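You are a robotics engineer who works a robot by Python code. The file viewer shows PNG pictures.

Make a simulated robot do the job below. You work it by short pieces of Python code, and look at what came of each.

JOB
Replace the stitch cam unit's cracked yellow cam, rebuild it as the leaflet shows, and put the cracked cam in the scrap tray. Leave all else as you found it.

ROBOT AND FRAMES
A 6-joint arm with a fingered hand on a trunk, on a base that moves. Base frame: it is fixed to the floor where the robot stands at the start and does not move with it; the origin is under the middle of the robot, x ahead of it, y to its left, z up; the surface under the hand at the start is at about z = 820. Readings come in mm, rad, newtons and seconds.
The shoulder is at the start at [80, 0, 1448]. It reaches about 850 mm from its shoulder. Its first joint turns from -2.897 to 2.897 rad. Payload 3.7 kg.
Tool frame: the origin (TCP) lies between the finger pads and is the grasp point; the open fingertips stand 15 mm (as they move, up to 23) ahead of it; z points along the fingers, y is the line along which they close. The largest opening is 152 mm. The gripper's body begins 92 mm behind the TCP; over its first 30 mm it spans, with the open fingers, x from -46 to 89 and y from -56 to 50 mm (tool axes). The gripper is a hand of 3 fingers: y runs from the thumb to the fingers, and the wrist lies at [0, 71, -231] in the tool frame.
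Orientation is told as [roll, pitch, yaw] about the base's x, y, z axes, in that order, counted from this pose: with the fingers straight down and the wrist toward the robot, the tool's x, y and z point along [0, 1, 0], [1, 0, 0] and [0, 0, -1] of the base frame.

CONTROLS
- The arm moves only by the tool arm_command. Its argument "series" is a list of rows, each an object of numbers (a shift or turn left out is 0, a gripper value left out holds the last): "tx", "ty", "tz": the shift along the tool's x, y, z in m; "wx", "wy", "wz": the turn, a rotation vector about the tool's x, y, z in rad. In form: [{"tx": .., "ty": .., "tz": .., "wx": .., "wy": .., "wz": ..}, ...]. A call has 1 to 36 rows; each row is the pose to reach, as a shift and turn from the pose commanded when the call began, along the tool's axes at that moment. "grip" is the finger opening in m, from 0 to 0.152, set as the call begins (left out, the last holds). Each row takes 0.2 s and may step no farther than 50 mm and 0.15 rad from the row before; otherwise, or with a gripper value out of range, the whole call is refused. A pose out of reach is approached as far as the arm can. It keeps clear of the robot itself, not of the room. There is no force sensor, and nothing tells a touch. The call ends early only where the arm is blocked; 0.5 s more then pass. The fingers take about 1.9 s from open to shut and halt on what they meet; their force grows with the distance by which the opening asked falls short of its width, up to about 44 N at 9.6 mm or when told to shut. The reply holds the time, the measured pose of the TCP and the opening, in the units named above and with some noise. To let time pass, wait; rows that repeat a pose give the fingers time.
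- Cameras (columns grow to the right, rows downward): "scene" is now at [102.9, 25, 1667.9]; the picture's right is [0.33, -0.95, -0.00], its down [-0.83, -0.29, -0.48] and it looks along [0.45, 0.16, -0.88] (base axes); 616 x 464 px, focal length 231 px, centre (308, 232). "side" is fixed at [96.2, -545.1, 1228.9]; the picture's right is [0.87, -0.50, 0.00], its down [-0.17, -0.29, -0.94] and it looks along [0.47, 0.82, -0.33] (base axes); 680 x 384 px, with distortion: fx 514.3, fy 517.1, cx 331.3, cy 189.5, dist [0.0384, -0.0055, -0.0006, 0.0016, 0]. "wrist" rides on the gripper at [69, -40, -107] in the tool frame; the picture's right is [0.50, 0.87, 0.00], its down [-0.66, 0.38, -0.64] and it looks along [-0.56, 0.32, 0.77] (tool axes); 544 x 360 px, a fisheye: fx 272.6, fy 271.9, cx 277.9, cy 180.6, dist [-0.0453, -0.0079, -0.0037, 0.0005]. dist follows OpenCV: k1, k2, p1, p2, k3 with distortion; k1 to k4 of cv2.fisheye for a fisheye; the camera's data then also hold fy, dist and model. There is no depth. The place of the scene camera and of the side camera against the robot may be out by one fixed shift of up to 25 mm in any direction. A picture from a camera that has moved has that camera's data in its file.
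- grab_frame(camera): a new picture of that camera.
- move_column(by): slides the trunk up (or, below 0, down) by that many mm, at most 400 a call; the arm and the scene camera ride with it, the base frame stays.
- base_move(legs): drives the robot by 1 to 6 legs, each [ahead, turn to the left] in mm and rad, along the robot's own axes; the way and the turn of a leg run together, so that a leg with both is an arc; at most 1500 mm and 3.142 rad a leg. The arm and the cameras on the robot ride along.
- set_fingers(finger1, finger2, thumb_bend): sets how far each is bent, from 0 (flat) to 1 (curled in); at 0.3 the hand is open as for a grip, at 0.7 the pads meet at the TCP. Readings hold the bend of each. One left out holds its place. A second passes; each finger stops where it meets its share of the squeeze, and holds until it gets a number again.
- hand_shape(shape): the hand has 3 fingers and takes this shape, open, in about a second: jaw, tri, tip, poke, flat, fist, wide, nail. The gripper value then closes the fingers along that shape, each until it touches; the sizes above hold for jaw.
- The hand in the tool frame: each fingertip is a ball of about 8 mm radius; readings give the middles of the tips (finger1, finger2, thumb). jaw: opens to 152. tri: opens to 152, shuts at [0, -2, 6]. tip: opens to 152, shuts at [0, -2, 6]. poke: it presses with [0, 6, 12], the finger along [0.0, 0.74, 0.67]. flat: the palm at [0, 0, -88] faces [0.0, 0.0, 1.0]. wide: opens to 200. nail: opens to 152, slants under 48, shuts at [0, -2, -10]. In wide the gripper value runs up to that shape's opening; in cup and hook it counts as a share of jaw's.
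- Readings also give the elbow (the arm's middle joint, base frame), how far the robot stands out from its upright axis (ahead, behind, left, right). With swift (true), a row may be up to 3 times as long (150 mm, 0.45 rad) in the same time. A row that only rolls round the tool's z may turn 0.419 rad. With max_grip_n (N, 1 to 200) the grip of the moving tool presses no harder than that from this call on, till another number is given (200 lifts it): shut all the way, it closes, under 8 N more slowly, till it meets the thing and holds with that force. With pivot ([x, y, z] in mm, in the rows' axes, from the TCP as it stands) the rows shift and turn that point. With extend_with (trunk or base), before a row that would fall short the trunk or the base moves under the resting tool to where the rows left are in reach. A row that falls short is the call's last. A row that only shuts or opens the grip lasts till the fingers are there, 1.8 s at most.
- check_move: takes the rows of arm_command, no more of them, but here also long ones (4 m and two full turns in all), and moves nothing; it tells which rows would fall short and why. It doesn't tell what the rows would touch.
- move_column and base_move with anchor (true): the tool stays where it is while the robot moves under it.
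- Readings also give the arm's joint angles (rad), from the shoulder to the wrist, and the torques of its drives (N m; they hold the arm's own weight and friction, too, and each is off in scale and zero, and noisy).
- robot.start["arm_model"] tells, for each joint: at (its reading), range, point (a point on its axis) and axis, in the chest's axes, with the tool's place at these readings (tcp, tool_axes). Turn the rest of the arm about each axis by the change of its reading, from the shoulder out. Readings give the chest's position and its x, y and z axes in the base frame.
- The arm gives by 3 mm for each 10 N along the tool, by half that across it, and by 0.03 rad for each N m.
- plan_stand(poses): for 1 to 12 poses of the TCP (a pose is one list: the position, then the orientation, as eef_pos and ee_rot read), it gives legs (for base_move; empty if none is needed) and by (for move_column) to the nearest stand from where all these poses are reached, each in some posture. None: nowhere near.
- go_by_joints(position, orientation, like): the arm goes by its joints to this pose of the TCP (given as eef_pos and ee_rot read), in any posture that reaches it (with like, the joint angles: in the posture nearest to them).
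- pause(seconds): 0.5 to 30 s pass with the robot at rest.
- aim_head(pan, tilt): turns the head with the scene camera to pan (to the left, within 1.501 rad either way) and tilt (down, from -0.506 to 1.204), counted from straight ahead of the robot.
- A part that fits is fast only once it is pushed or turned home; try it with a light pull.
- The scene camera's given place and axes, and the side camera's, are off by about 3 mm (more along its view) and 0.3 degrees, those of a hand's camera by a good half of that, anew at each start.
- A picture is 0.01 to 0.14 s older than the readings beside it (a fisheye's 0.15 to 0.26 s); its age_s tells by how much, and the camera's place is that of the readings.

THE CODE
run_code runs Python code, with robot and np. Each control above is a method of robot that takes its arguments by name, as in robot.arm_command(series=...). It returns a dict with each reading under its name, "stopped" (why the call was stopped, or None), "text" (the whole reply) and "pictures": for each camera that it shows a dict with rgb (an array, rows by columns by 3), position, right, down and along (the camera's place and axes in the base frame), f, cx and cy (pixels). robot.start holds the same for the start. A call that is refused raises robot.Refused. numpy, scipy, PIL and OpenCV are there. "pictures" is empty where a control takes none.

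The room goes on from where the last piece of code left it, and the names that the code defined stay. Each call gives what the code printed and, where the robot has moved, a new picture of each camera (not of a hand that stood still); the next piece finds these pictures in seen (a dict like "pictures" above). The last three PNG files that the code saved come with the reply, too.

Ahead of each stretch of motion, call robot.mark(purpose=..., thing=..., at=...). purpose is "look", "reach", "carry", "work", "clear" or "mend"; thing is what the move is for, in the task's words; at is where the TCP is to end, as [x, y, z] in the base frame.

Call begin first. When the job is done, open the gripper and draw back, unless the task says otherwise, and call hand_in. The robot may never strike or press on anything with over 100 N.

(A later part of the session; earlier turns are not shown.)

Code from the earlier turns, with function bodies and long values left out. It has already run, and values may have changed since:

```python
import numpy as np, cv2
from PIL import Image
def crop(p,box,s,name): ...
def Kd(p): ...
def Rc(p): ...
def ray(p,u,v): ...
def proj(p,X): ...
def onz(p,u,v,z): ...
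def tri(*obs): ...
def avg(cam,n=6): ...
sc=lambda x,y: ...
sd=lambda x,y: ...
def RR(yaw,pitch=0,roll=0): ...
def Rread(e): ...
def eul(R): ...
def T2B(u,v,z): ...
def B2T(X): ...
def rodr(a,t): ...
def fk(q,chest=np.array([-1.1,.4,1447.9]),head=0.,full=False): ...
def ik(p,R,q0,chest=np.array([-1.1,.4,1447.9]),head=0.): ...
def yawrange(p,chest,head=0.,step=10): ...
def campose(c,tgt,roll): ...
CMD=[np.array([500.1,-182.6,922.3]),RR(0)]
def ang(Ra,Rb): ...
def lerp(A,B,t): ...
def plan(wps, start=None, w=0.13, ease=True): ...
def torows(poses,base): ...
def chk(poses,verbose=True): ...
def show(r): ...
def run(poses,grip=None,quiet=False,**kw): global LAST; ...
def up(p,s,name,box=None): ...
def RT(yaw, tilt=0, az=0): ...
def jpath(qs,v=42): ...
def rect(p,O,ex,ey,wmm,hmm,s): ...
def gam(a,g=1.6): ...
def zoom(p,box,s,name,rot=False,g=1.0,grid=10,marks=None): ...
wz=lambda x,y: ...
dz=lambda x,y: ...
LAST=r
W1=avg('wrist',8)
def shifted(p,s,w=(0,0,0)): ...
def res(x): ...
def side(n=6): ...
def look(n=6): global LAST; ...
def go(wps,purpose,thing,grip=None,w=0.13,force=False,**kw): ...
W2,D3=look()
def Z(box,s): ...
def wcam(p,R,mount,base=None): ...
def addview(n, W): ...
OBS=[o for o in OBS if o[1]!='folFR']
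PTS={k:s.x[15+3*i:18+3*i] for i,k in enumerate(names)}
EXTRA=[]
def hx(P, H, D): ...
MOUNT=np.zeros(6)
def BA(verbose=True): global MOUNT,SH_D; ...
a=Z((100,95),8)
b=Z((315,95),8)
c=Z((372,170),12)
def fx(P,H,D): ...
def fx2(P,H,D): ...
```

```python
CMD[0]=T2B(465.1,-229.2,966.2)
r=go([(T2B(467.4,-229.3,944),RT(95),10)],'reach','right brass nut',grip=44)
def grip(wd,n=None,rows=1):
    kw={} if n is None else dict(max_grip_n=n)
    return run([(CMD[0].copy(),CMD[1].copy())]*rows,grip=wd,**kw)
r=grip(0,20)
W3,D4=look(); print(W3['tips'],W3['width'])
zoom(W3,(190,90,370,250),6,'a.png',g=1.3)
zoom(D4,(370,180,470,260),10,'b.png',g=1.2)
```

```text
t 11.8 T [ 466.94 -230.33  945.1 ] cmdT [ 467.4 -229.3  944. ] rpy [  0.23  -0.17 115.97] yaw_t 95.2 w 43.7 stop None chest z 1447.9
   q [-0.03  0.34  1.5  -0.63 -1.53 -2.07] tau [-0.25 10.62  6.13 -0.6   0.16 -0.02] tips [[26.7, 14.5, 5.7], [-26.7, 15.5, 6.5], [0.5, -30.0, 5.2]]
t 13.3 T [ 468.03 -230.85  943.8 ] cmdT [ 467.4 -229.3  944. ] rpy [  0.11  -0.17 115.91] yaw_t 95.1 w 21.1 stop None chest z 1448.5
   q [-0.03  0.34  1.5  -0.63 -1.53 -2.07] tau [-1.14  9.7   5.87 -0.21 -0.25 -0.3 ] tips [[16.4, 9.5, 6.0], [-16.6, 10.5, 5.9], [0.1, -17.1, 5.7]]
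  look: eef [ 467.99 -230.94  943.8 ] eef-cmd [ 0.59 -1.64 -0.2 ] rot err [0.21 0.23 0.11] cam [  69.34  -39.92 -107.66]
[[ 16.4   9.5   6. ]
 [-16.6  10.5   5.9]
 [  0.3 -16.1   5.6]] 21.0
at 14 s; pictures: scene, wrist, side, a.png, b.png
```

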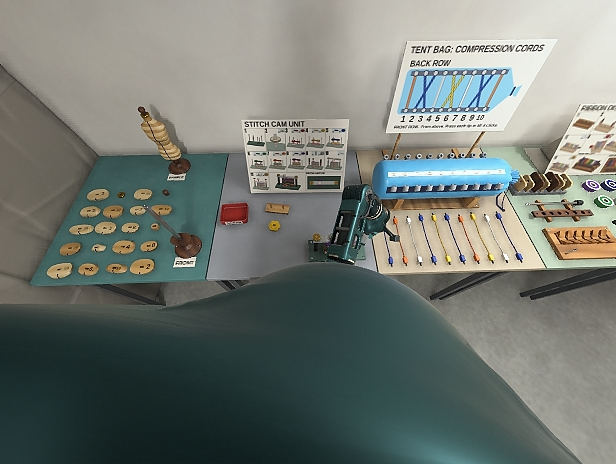

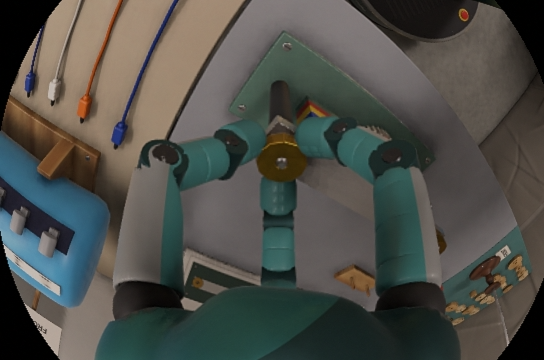

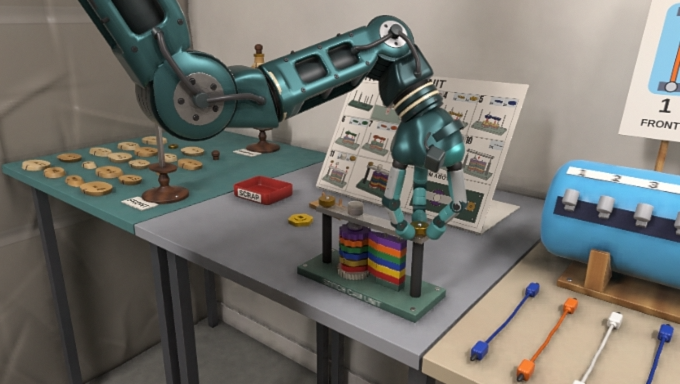

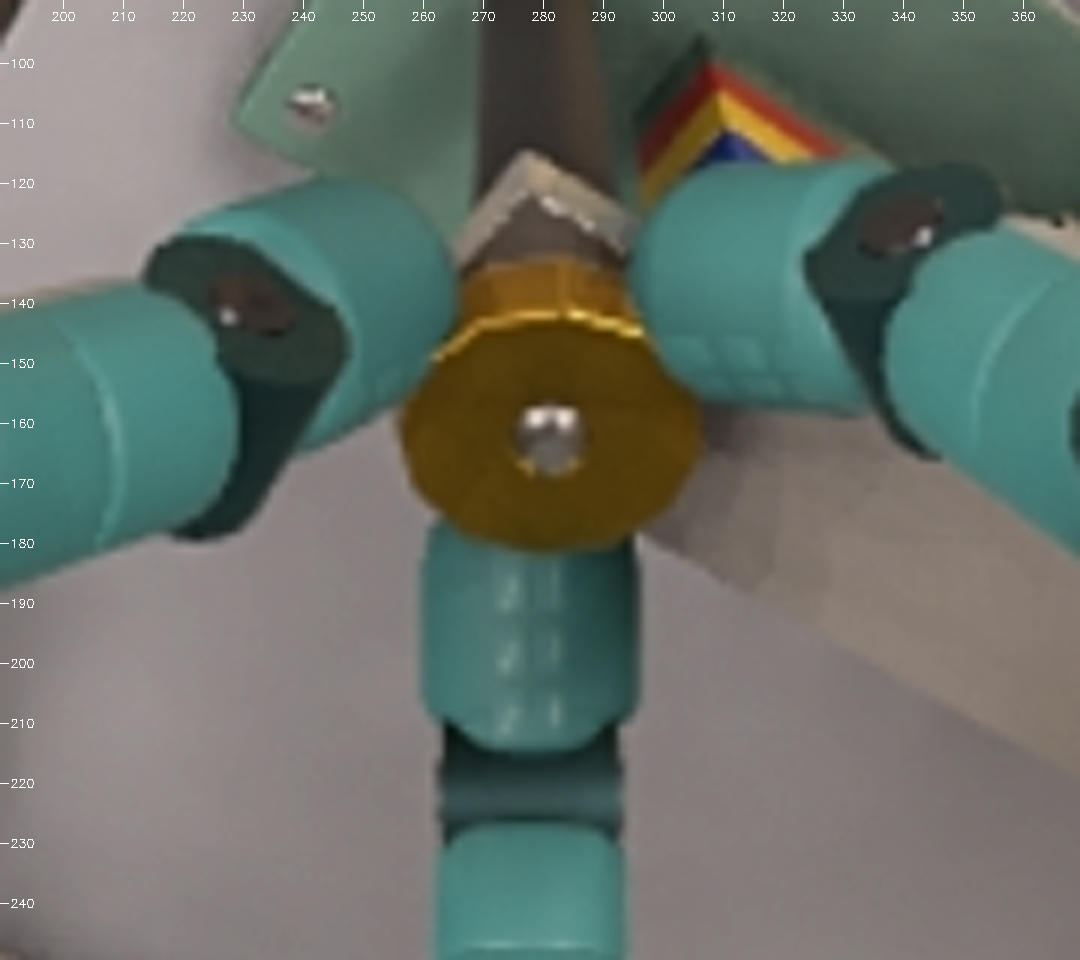

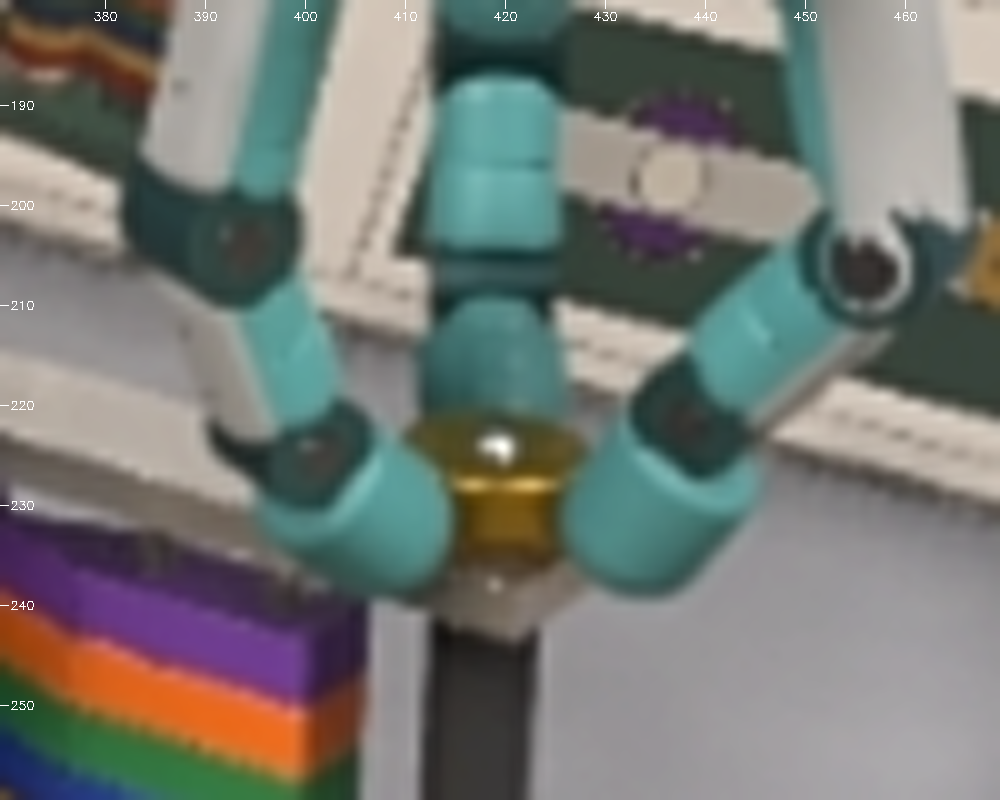

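```python
r=go([(CMD[0]+[0,0,5],CMD[1],2.5)],'work','right brass nut')
W4,D5=look(); print(W4['tips'],W4['width'],LAST['joint torques'])
zoom(W4,(190,90,370,250),6,'a.png',g=1.3)
zoom(D5,(370,180,470,260),10,'b.png',g=1.2)
```

```text
t 14.7 T [ 467.89 -231.22  944.3 ] cmdT [ 467.4 -229.3  949. ] rpy [  0.29  -0.29 115.79] yaw_t 95.0 w 20.7 stop None chest z 1448.4
   q [-0.03  0.34  1.51 -0.62 -1.54 -2.07] tau [-1.35 11.83  8.64 -0.82 -0.63 -0.64] tips [[16.4, 9.5, 6.0], [-16.6, 10.5, 5.9], [0.2, -16.8, 5.2]]
  look: eef [ 467.54 -231.84  944.8 ] eef-cmd [ 0.14 -2.54 -4.2 ] rot err [ 0.13  0.38 -0.  ] cam [  69.04  -40.1  -106.26]
[[ 16.4   9.5   6. ]
 [-16.6  10.5   5.9]
 [  0.2 -16.5   5.7]] 20.8 [-1.21, 12.03, 0.59, 8.3, -0.82, -0.54, -0.59]
at 15 s; pictures: scene, wrist, side, a.png, b.png
```

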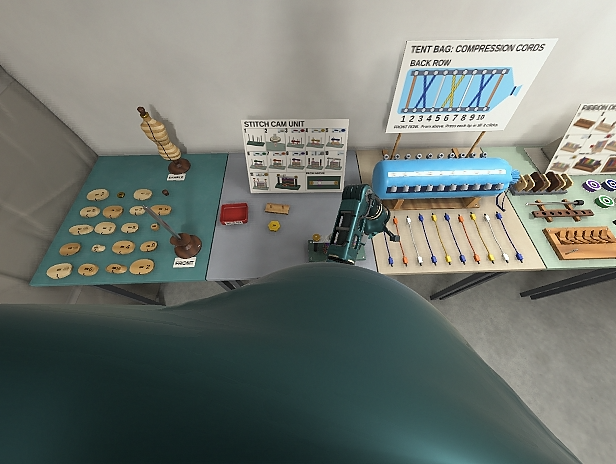

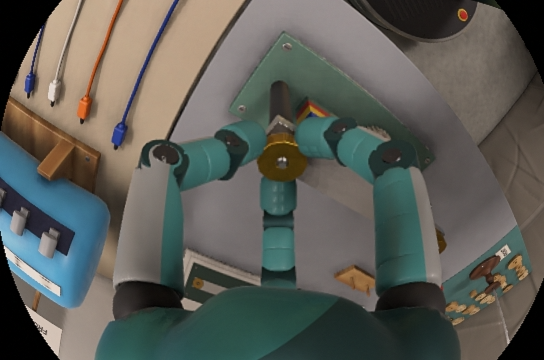

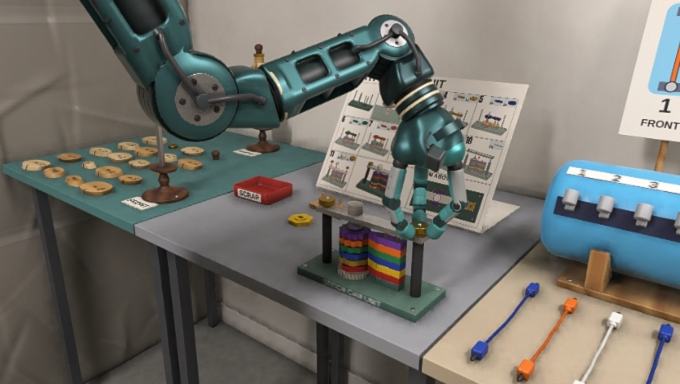

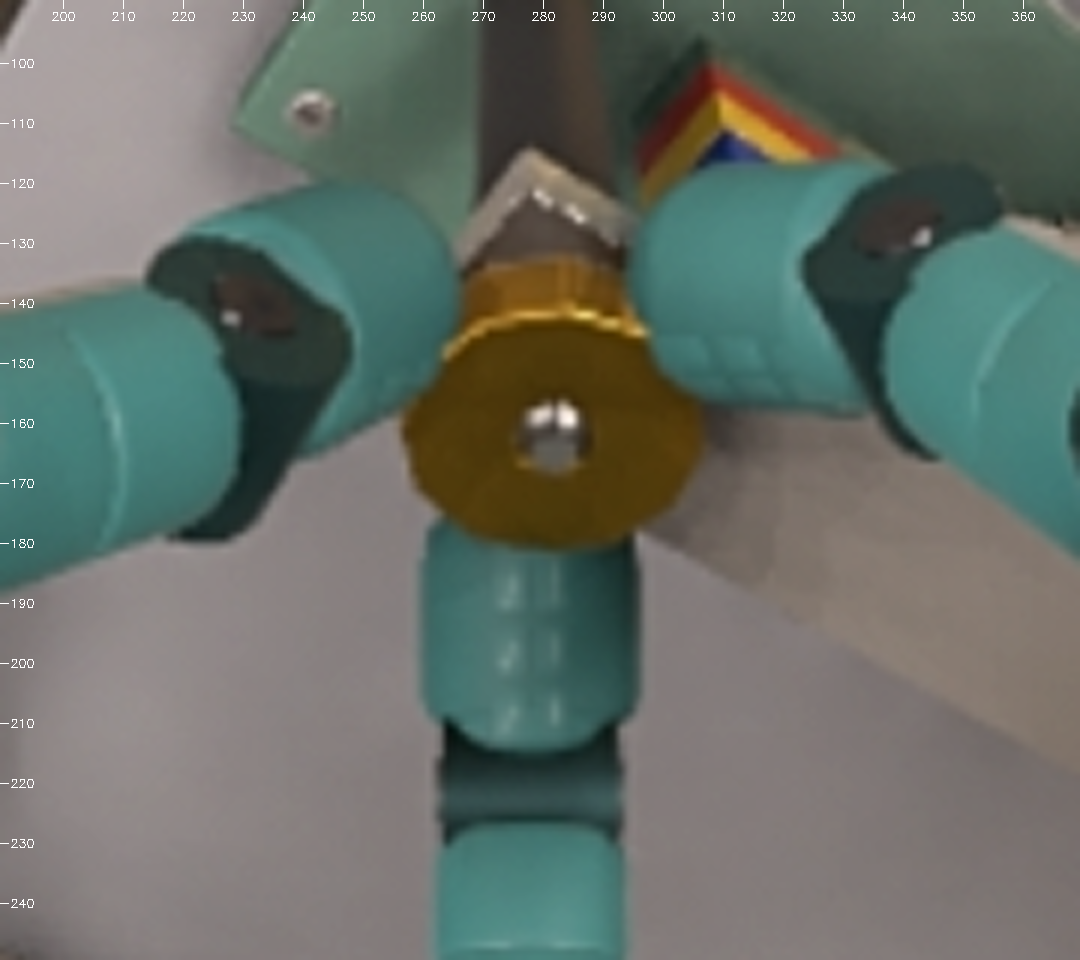

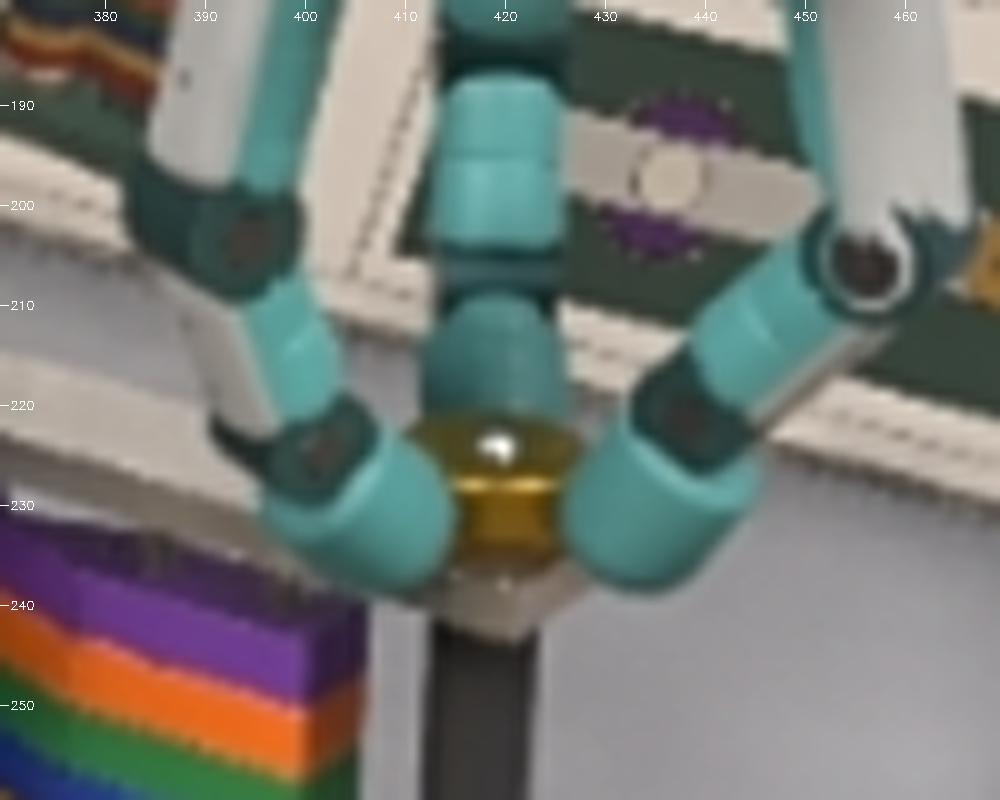

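```python
print([l for l in LAST['text'].split('\n') if 'allow' in l])
r=go([(T2B(467.4,-230,947),RT(141),10)],'work','right brass nut',w=0.2/1.4)
W5,D6=look(); print(W5['tips'],W5['width'],LAST['joint torques'])
zoom(W5,(190,90,370,250),6,'a.png',g=1.3)
zoom(D6,(370,180,470,260),10,'b.png',g=1.2)
```

```text
[]
t 17.1 T [ 477.52 -231.78  947.9 ] cmdT [ 467.4 -230.   947. ] rpy [ -0.4    0.92 161.34] yaw_t 140.5 w 20.4 stop None chest z 1448.0
   q [ 0.07  0.24  1.67 -0.17 -1.21 -2.88] tau [ 2.32  2.12  4.43 -1.34 -2.99 -1.08] tips [[21.4, 11.1, 6.3], [-14.0, 7.9, 5.1], [0.4, -9.5, 2.0]]
  look: eef [ 477.52 -231.78  947.9 ] eef-cmd [10.12 -1.78  0.9 ] rot err [-0.05 -0.89 -0.11] cam [  69.98  -39.01 -106.41]
[[ 21.4  11.1   6.3]
 [-14.    7.9   5.1]
 [  0.4  -9.5   2. ]] 20.3 [1.93, 2.43, 0.36, 3.8, -1.35, -3.14, -1.06]
at 18 s; pictures: scene, wrist, side, a.png, b.png
```

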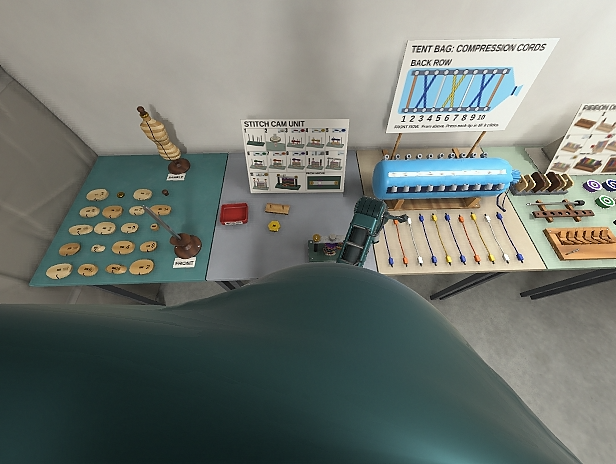

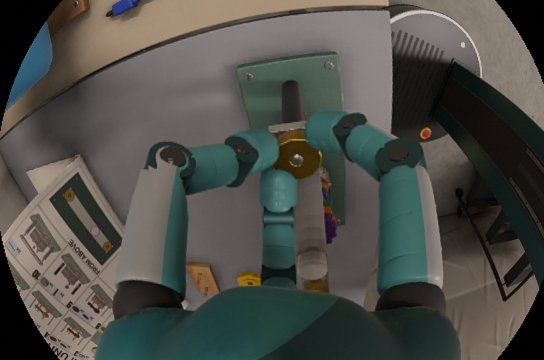

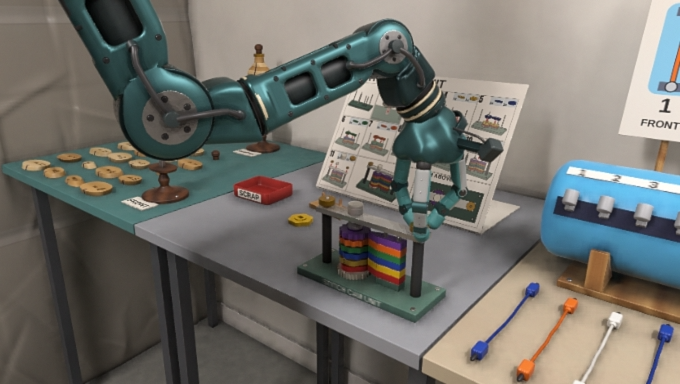

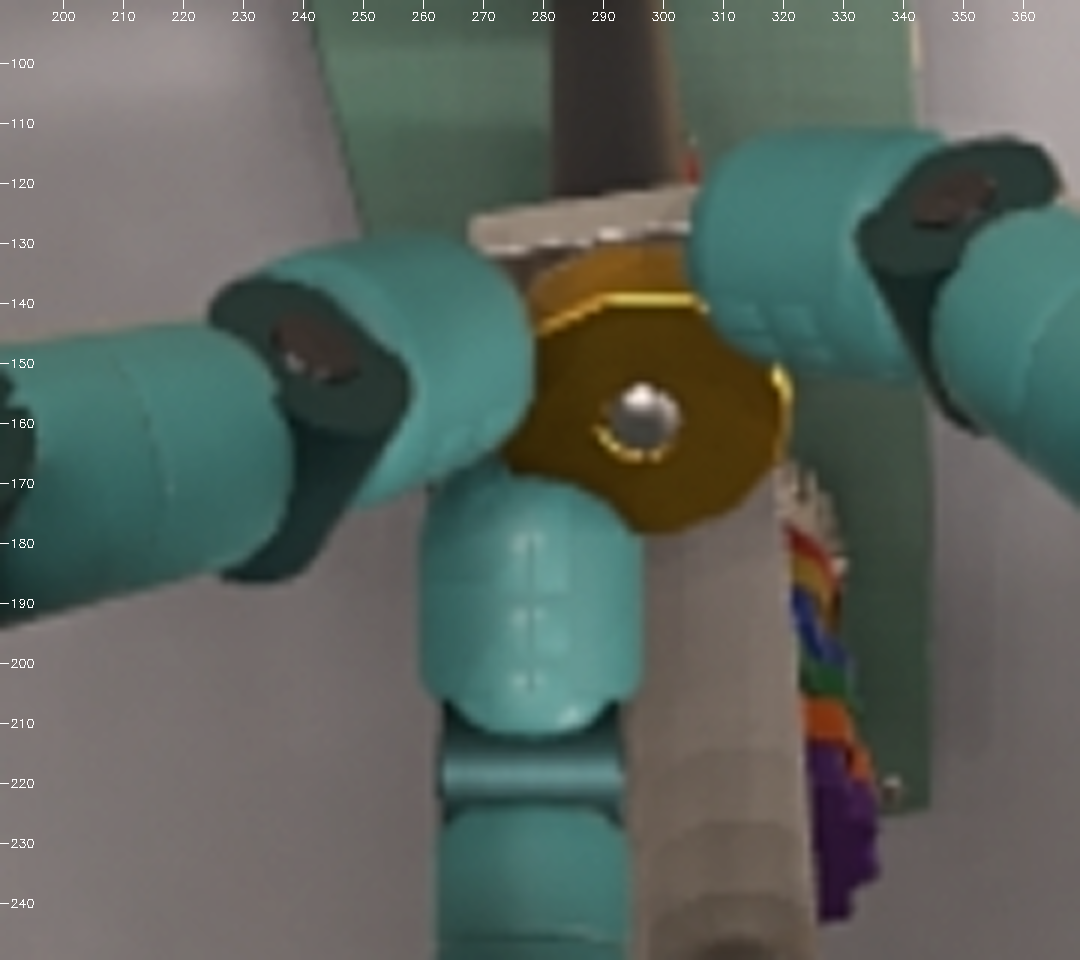

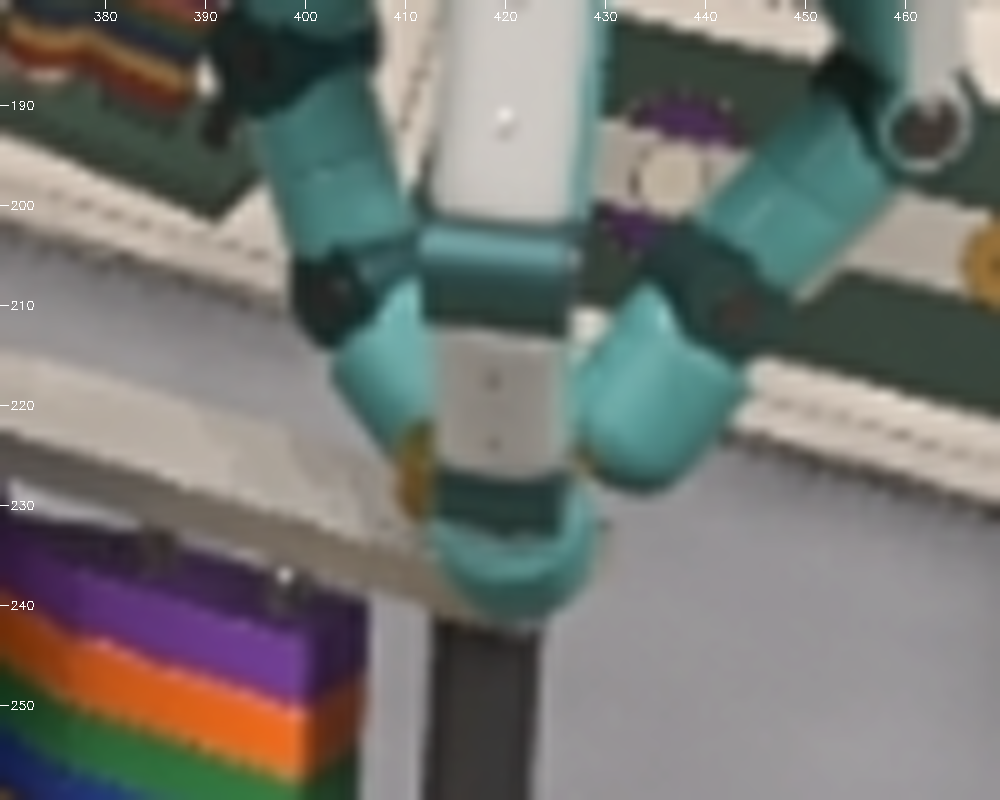

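```python
robot.mark(purpose='mend',thing='right brass nut',at=CMD[0].tolist())
r=grip(44)
W6,D7=look(); print(W6['tips'],W6['width'],LAST['joint torques'])
def wc(W): return wcam(W['eef'],W['R'],MOUNT*0,W)
def top(p,c,z,half,s,g=1.4):
    # view from above in table axes: up=+u, left=+v
    O=T2B(c[0]+half,c[1]+half,z); return gam(rect(p,O,T2B(0,-1,0),T2B(-1,0,0),2*half,2*half,s),g)
ims=[top(W,(467.4,-230),941.5,25,10) for W in (W1,W2,W4,W5,W6)]
Image.fromarray(np.vstack([np.hstack(ims[:3]),np.hstack(ims[3:]+[ims[0]*0])])).save('c.png')
zoom(W6,(190,90,370,250),6,'a.png',g=1.3)
zoom(D7,(370,180,470,260),10,'b.png',g=1.2)
```

```text
t 19.1 T [ 467.78 -230.65  947.5 ] cmdT [ 467.4 -230.   947. ] rpy [ -0.11   0.17 161.75] yaw_t 140.9 w 44.7 stop None chest z 1447.2
   q [ 0.07  0.23  1.68 -0.17 -1.23 -2.9 ] tau [-0.57  9.89  5.94 -0.2   0.47 -0.05] tips [[27.2, 14.9, 6.3], [-27.0, 15.3, 7.1], [0.6, -30.6, 5.9]]
  look: eef [ 467.82 -230.55  947.8 ] eef-cmd [ 0.42 -0.55  0.8 ] rot err [ 0.02 -0.31 -0.05] cam [  69.19  -38.8  -107.15]
[[ 27.2  14.9   6.3]
 [-27.   15.3   7.1]
 [  0.6 -30.6   5.9]] 44.1 [-0.38, 9.16, 0.46, 6.44, -0.15, 0.43, -0.04]
at 20 s; pictures: scene, wrist, side, c.png, a.png, b.png
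```

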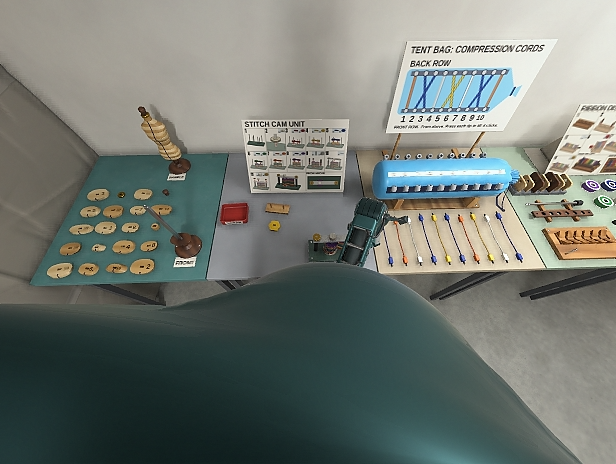

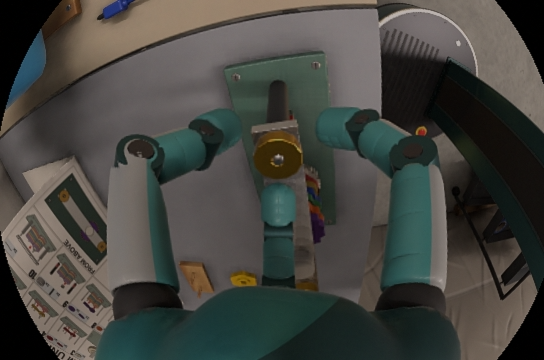

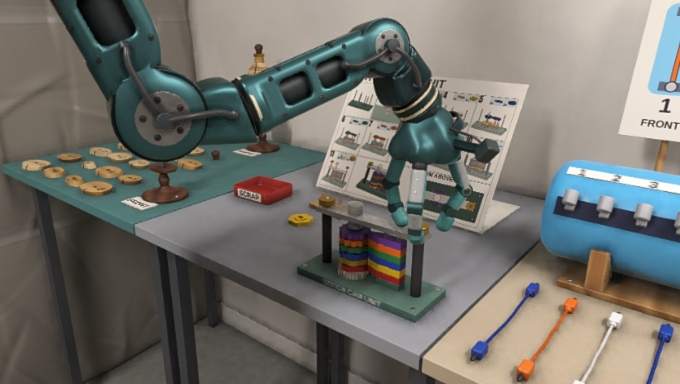

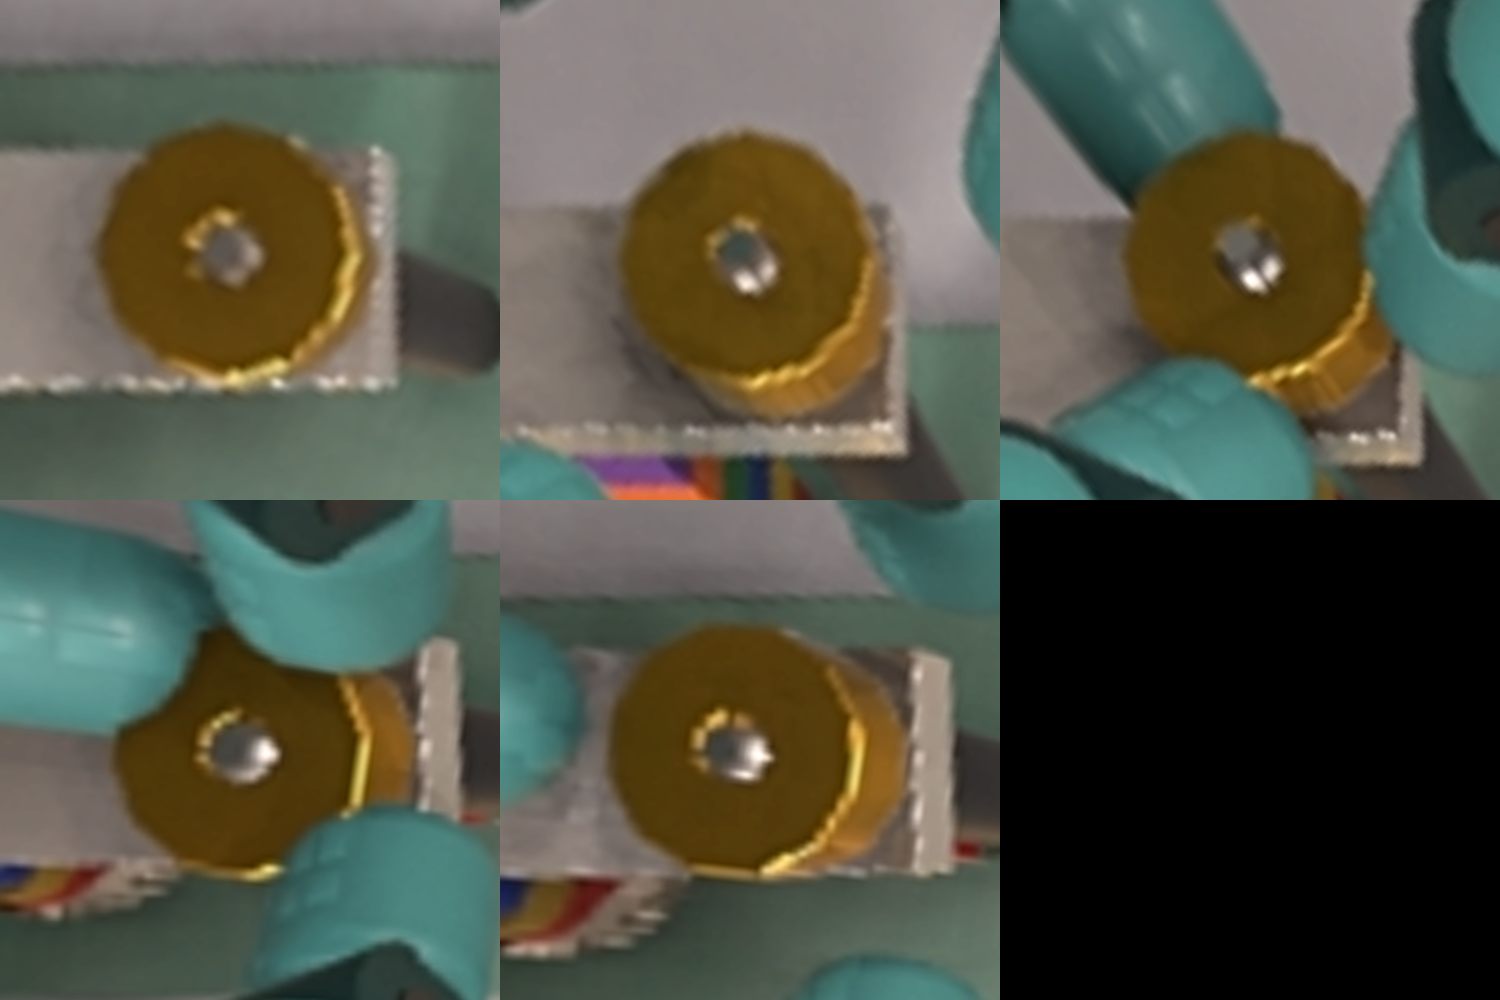

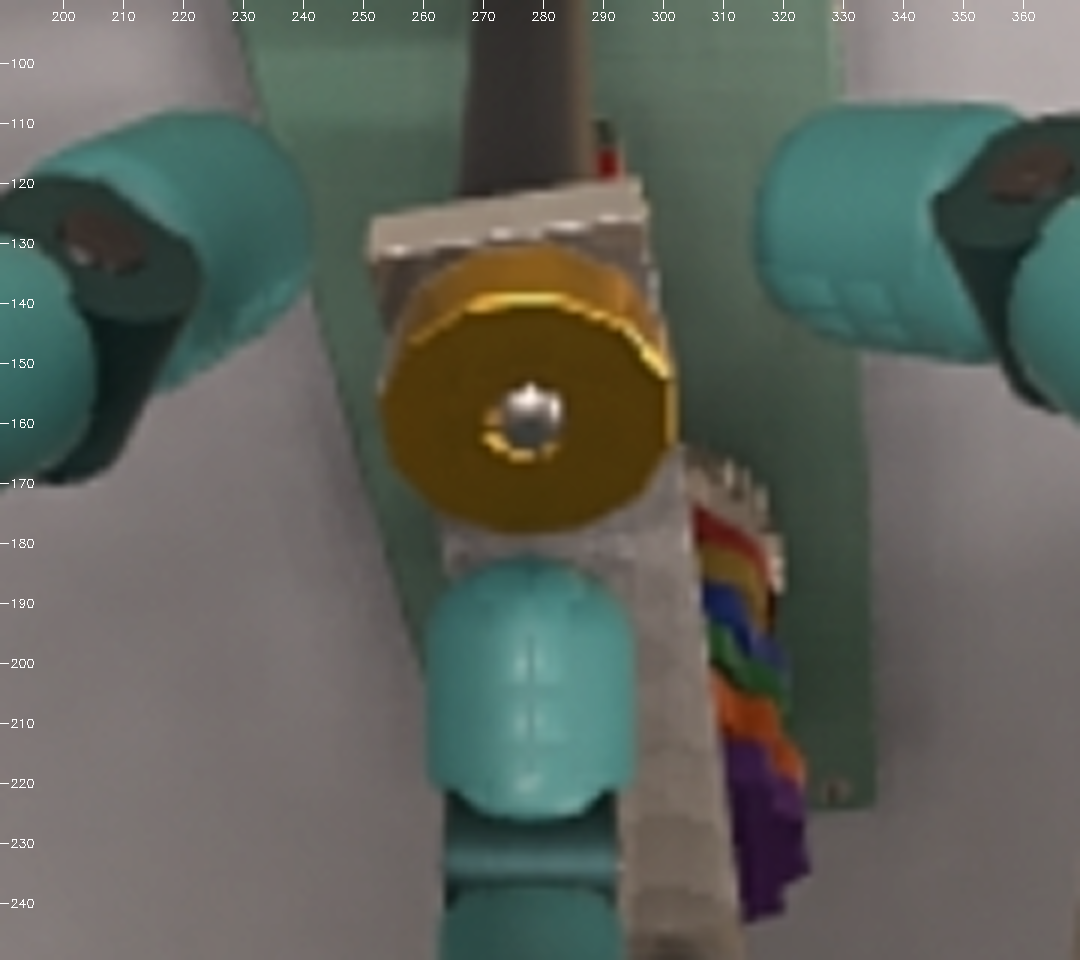

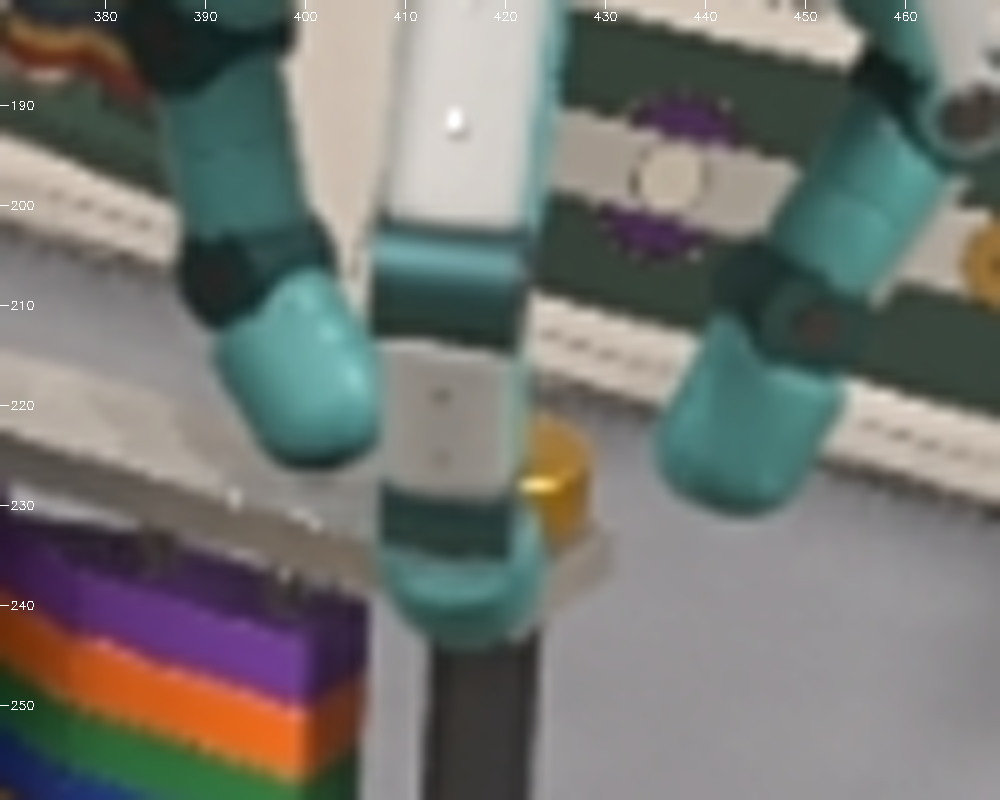

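```python
r=go([(T2B(467.2,-229.8,951),RT(130),6,2),(T2B(467.2,-229.8,951),RT(100),6,2),(T2B(467.2,-229.8,944),RT(90),6)],'mend','right brass nut')
r=grip(17,200)
print(LAST['joint torques'])
r=go([(CMD[0]+[0,0,10],CMD[1],3)],'work','right brass nut')
W7,D8=look(); print(W7['tips'],W7['width'],LAST['joint torques'])
zoom(W7,(190,90,370,250),6,'a.png',g=1.3)
zoom(D8,(370,180,470,260),10,'b.png',g=1.2)
```

```text
t 21.6 T [ 467.07 -230.27  945.5 ] cmdT [ 467.2 -229.8  944. ] rpy [ -0.23  -0.06 110.58] yaw_t 89.8 w 44.1 stop None chest z 1447.2
   q [-0.04  0.36  1.48 -0.65 -1.58 -1.98] tau [-0.43 10.71  5.68 -0.6   0.12 -0.06] tips [[27.2, 14.9, 6.3], [-27.0, 15.3, 7.1], [0.6, -30.6, 5.9]]
t 22.9 T [ 467.55 -230.13  945.  ] cmdT [ 467.2 -229.8  944. ] rpy [ -0.17  -0.23 110.75] yaw_t 90.0 w 22.6 stop None chest z 1447.2
   q [-0.04  0.36  1.48 -0.65 -1.58 -1.99] tau [-0.09 10.92  5.74 -0.85  0.1  -0.18] tips [[18.2, 10.4, 6.4], [-16.7, 10.5, 5.5], [0.3, -17.8, 4.7]]
[-0.09, 10.92, 0.34, 5.74, -0.85, 0.1, -0.18]
t 24.5 T [ 467.56 -230.67  946.8 ] cmdT [ 467.2 -229.8  954. ] rpy [ -0.06  -0.23 110.81] yaw_t 90.0 w 21.9 stop None chest z 1446.6
   q [-0.04  0.36  1.5  -0.65 -1.59 -2.  ] tau [ 0.07 16.84 11.01 -2.08  0.12 -0.41] tips [[18.2, 10.4, 6.4], [-15.8, 9.0, 6.6], [-0.1, -16.1, 5.5]]
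  look: eef [ 467.65 -230.7   946.9 ] eef-cmd [ 0.45 -0.9  -7.1 ] rot err [0.23 0.03 0.01] cam [  67.91  -39.19 -107.23]
[[ 18.2  10.4   6.4]
 [-15.8   9.    6.6]
 [ -0.1 -16.1   5.5]] 21.6 [0.03, 16.06, 0.29, 10.98, -2.0, 0.16, -0.37]
at 25 s; pictures: scene, wrist, side, a.png, b.png
```

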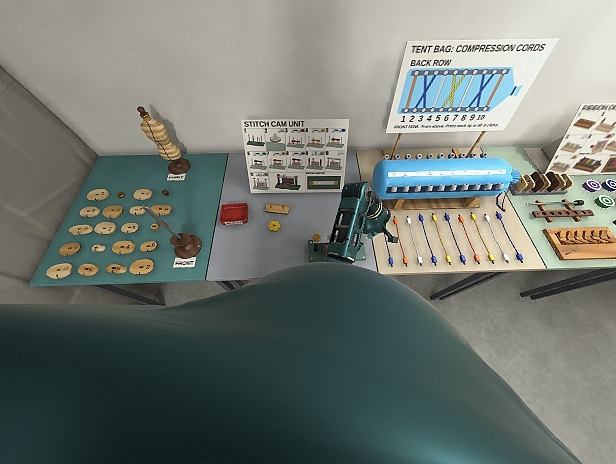

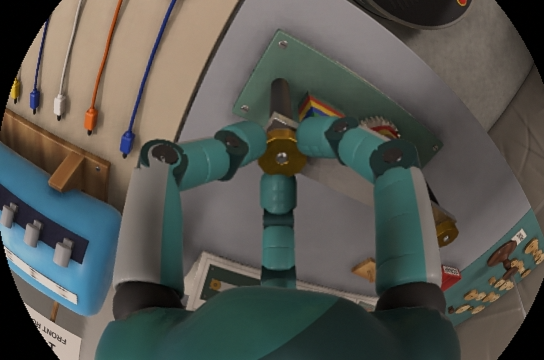

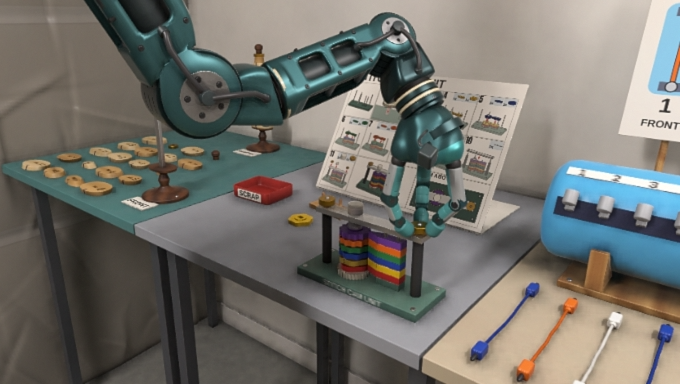

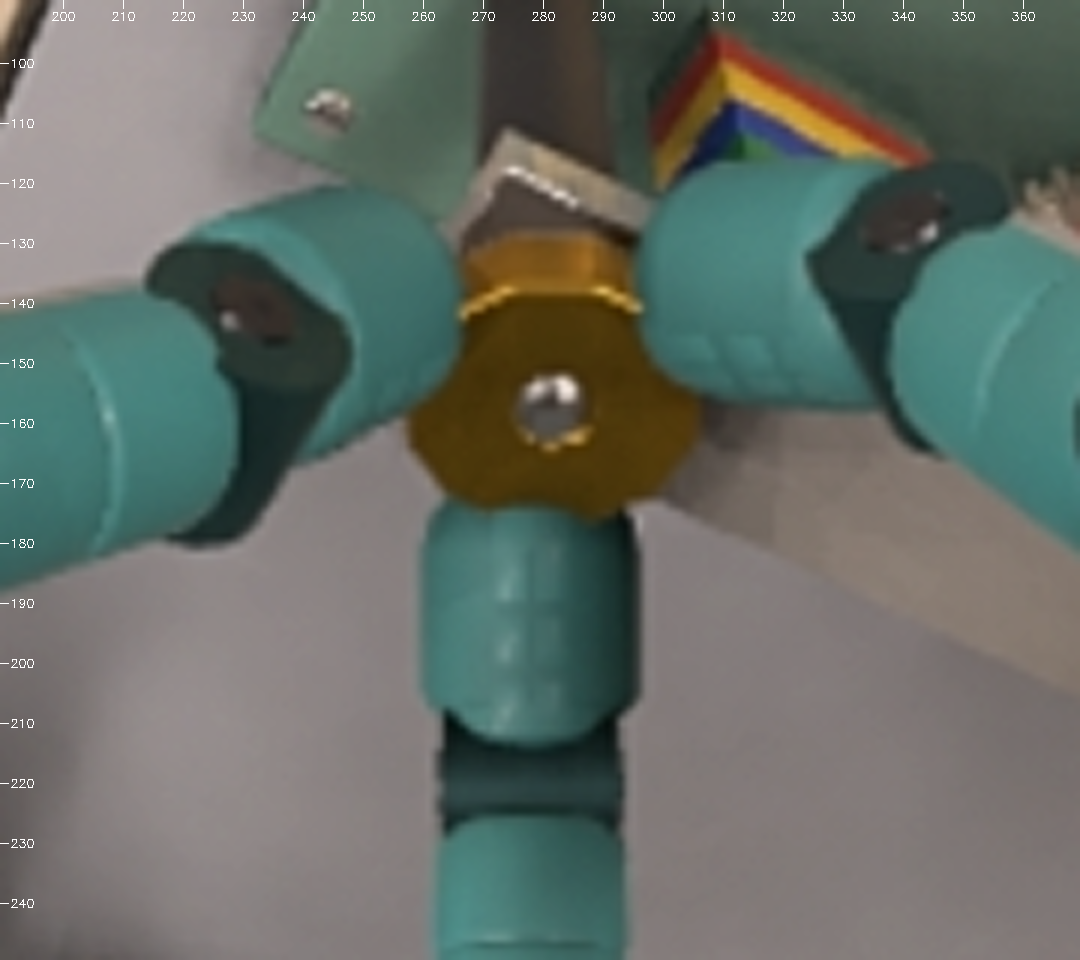

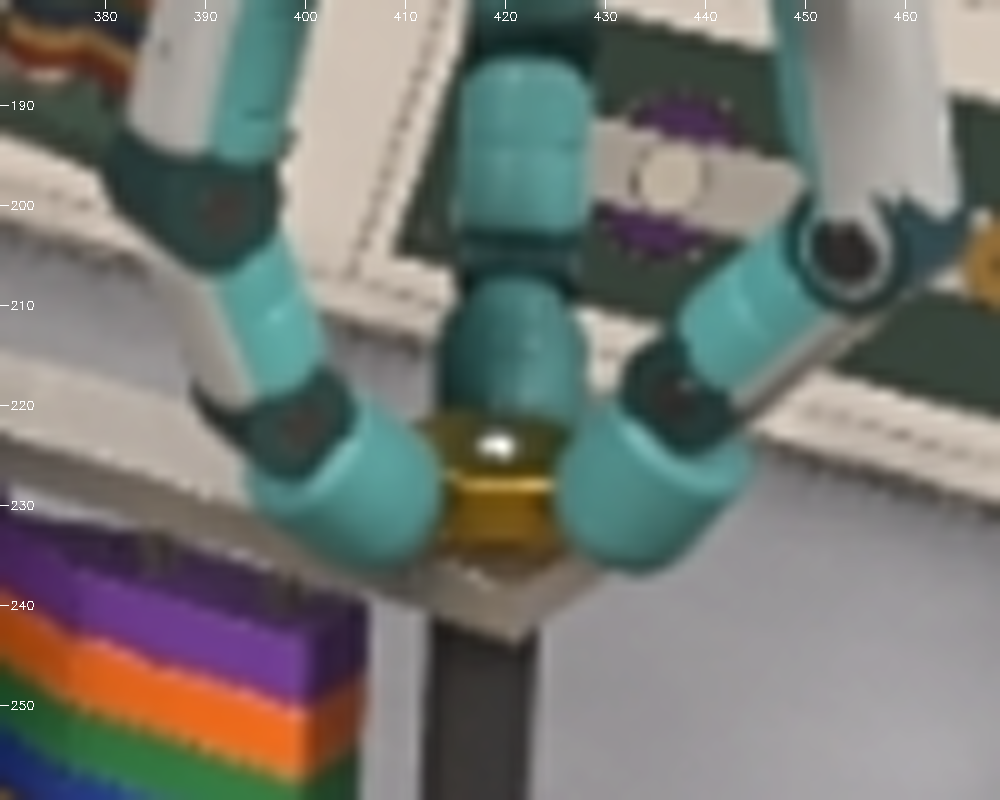

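```python
r=go([(T2B(467.4,-230.2,948.5),RT(90),4)],'work','right brass nut')
Ws=[]
for y in (100,110,120):
    r=go([(T2B(467.4,-230.2,948.5),RT(y),4)],'work','right brass nut',w=0.1)
    W,D=look(4); Ws.append(W)
    if np.linalg.norm(W['eef'][:2]-CMD[0][:2])>3: break
ims=[top(W,(467.4,-230.3),941.5,22,11) for W in [W7]+Ws]
Image.fromarray(np.hstack(ims)).save('c.png')
zoom(W,(190,90,370,250),6,'a.png',g=1.3)
zoom(D,(370,180,470,260),10,'b.png',g=1.2)
```

```text
t 25.7 T [ 468.68 -231.95  946.2 ] cmdT [ 467.4 -230.2  948.5] rpy [ -0.17  -0.11 110.7 ] yaw_t 89.9 w 21.7 stop None chest z 1449.1
   q [-0.04  0.36  1.49 -0.65 -1.58 -1.99] tau [ 0.11 13.47  8.61 -1.14  0.18 -0.14] tips [[18.2, 10.4, 6.4], [-15.8, 9.0, 6.6], [-0.1, -16.1, 5.5]]
t 26.5 T [ 469.22 -231.94  946.4 ] cmdT [ 467.4 -230.2  948.5] rpy [  0.23   0.23 121.01] yaw_t 100.2 w 21.6 stop None chest z 1448.9
   q [-0.03  0.33  1.53 -0.6  -1.49 -2.15] tau [ 0.33 12.37  8.36 -1.56  0.45 -0.23] tips [[18.2, 10.4, 6.4], [-15.8, 9.0, 6.6], [-0.1, -16.1, 5.5]]
  look: eef [ 469.22 -231.94  946.4 ] eef-cmd [ 1.82 -1.74 -2.1 ] rot err [-0.26 -0.02  0.09] cam [  69.25  -39.07 -107.51]
t 27.8 T [ 469.31 -230.58  946.8 ] cmdT [ 467.4 -230.2  948.5] rpy [  0.34   0.   130.69] yaw_t 109.9 w 21.6 stop None chest z 1447.6
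   q [-0.01  0.3   1.58 -0.52 -1.41 -2.31] tau [ 1.14 11.77  8.06 -1.5   0.35 -0.42] tips [[18.2, 10.4, 6.4], [-15.8, 9.0, 6.6], [-0.1, -16.1, 5.5]]
  look: eef [ 469.31 -230.58  946.9 ] eef-cmd [ 1.91 -0.38 -1.6 ] rot err [-0.19  0.14 -0.05] cam [  69.12  -40.31 -106.58]
t 28.9 T [ 469.6  -230.37  946.9 ] cmdT [ 467.4 -230.2  948.5] rpy [  0.06  -0.17 140.6 ] yaw_t 119.8 w 21.6 stop None chest z 1447.6
   q [ 0.01  0.28  1.61 -0.43 -1.34 -2.48] tau [ 1.36 11.44  8.58 -1.59  0.51 -0.5 ] tips [[18.2, 10.4, 6.4], [-15.8, 9.0, 6.6], [-0.1, -16.1, 5.5]]
  look: eef [ 469.6  -230.37  946.9 ] eef-cmd [ 2.2  -0.17 -1.6 ] rot err [ 0.06  0.17 -0.2 ] cam [  68.53  -40.22 -105.55]
at 29 s; pictures: scene, wrist, side, c.png, a.png, b.png
```

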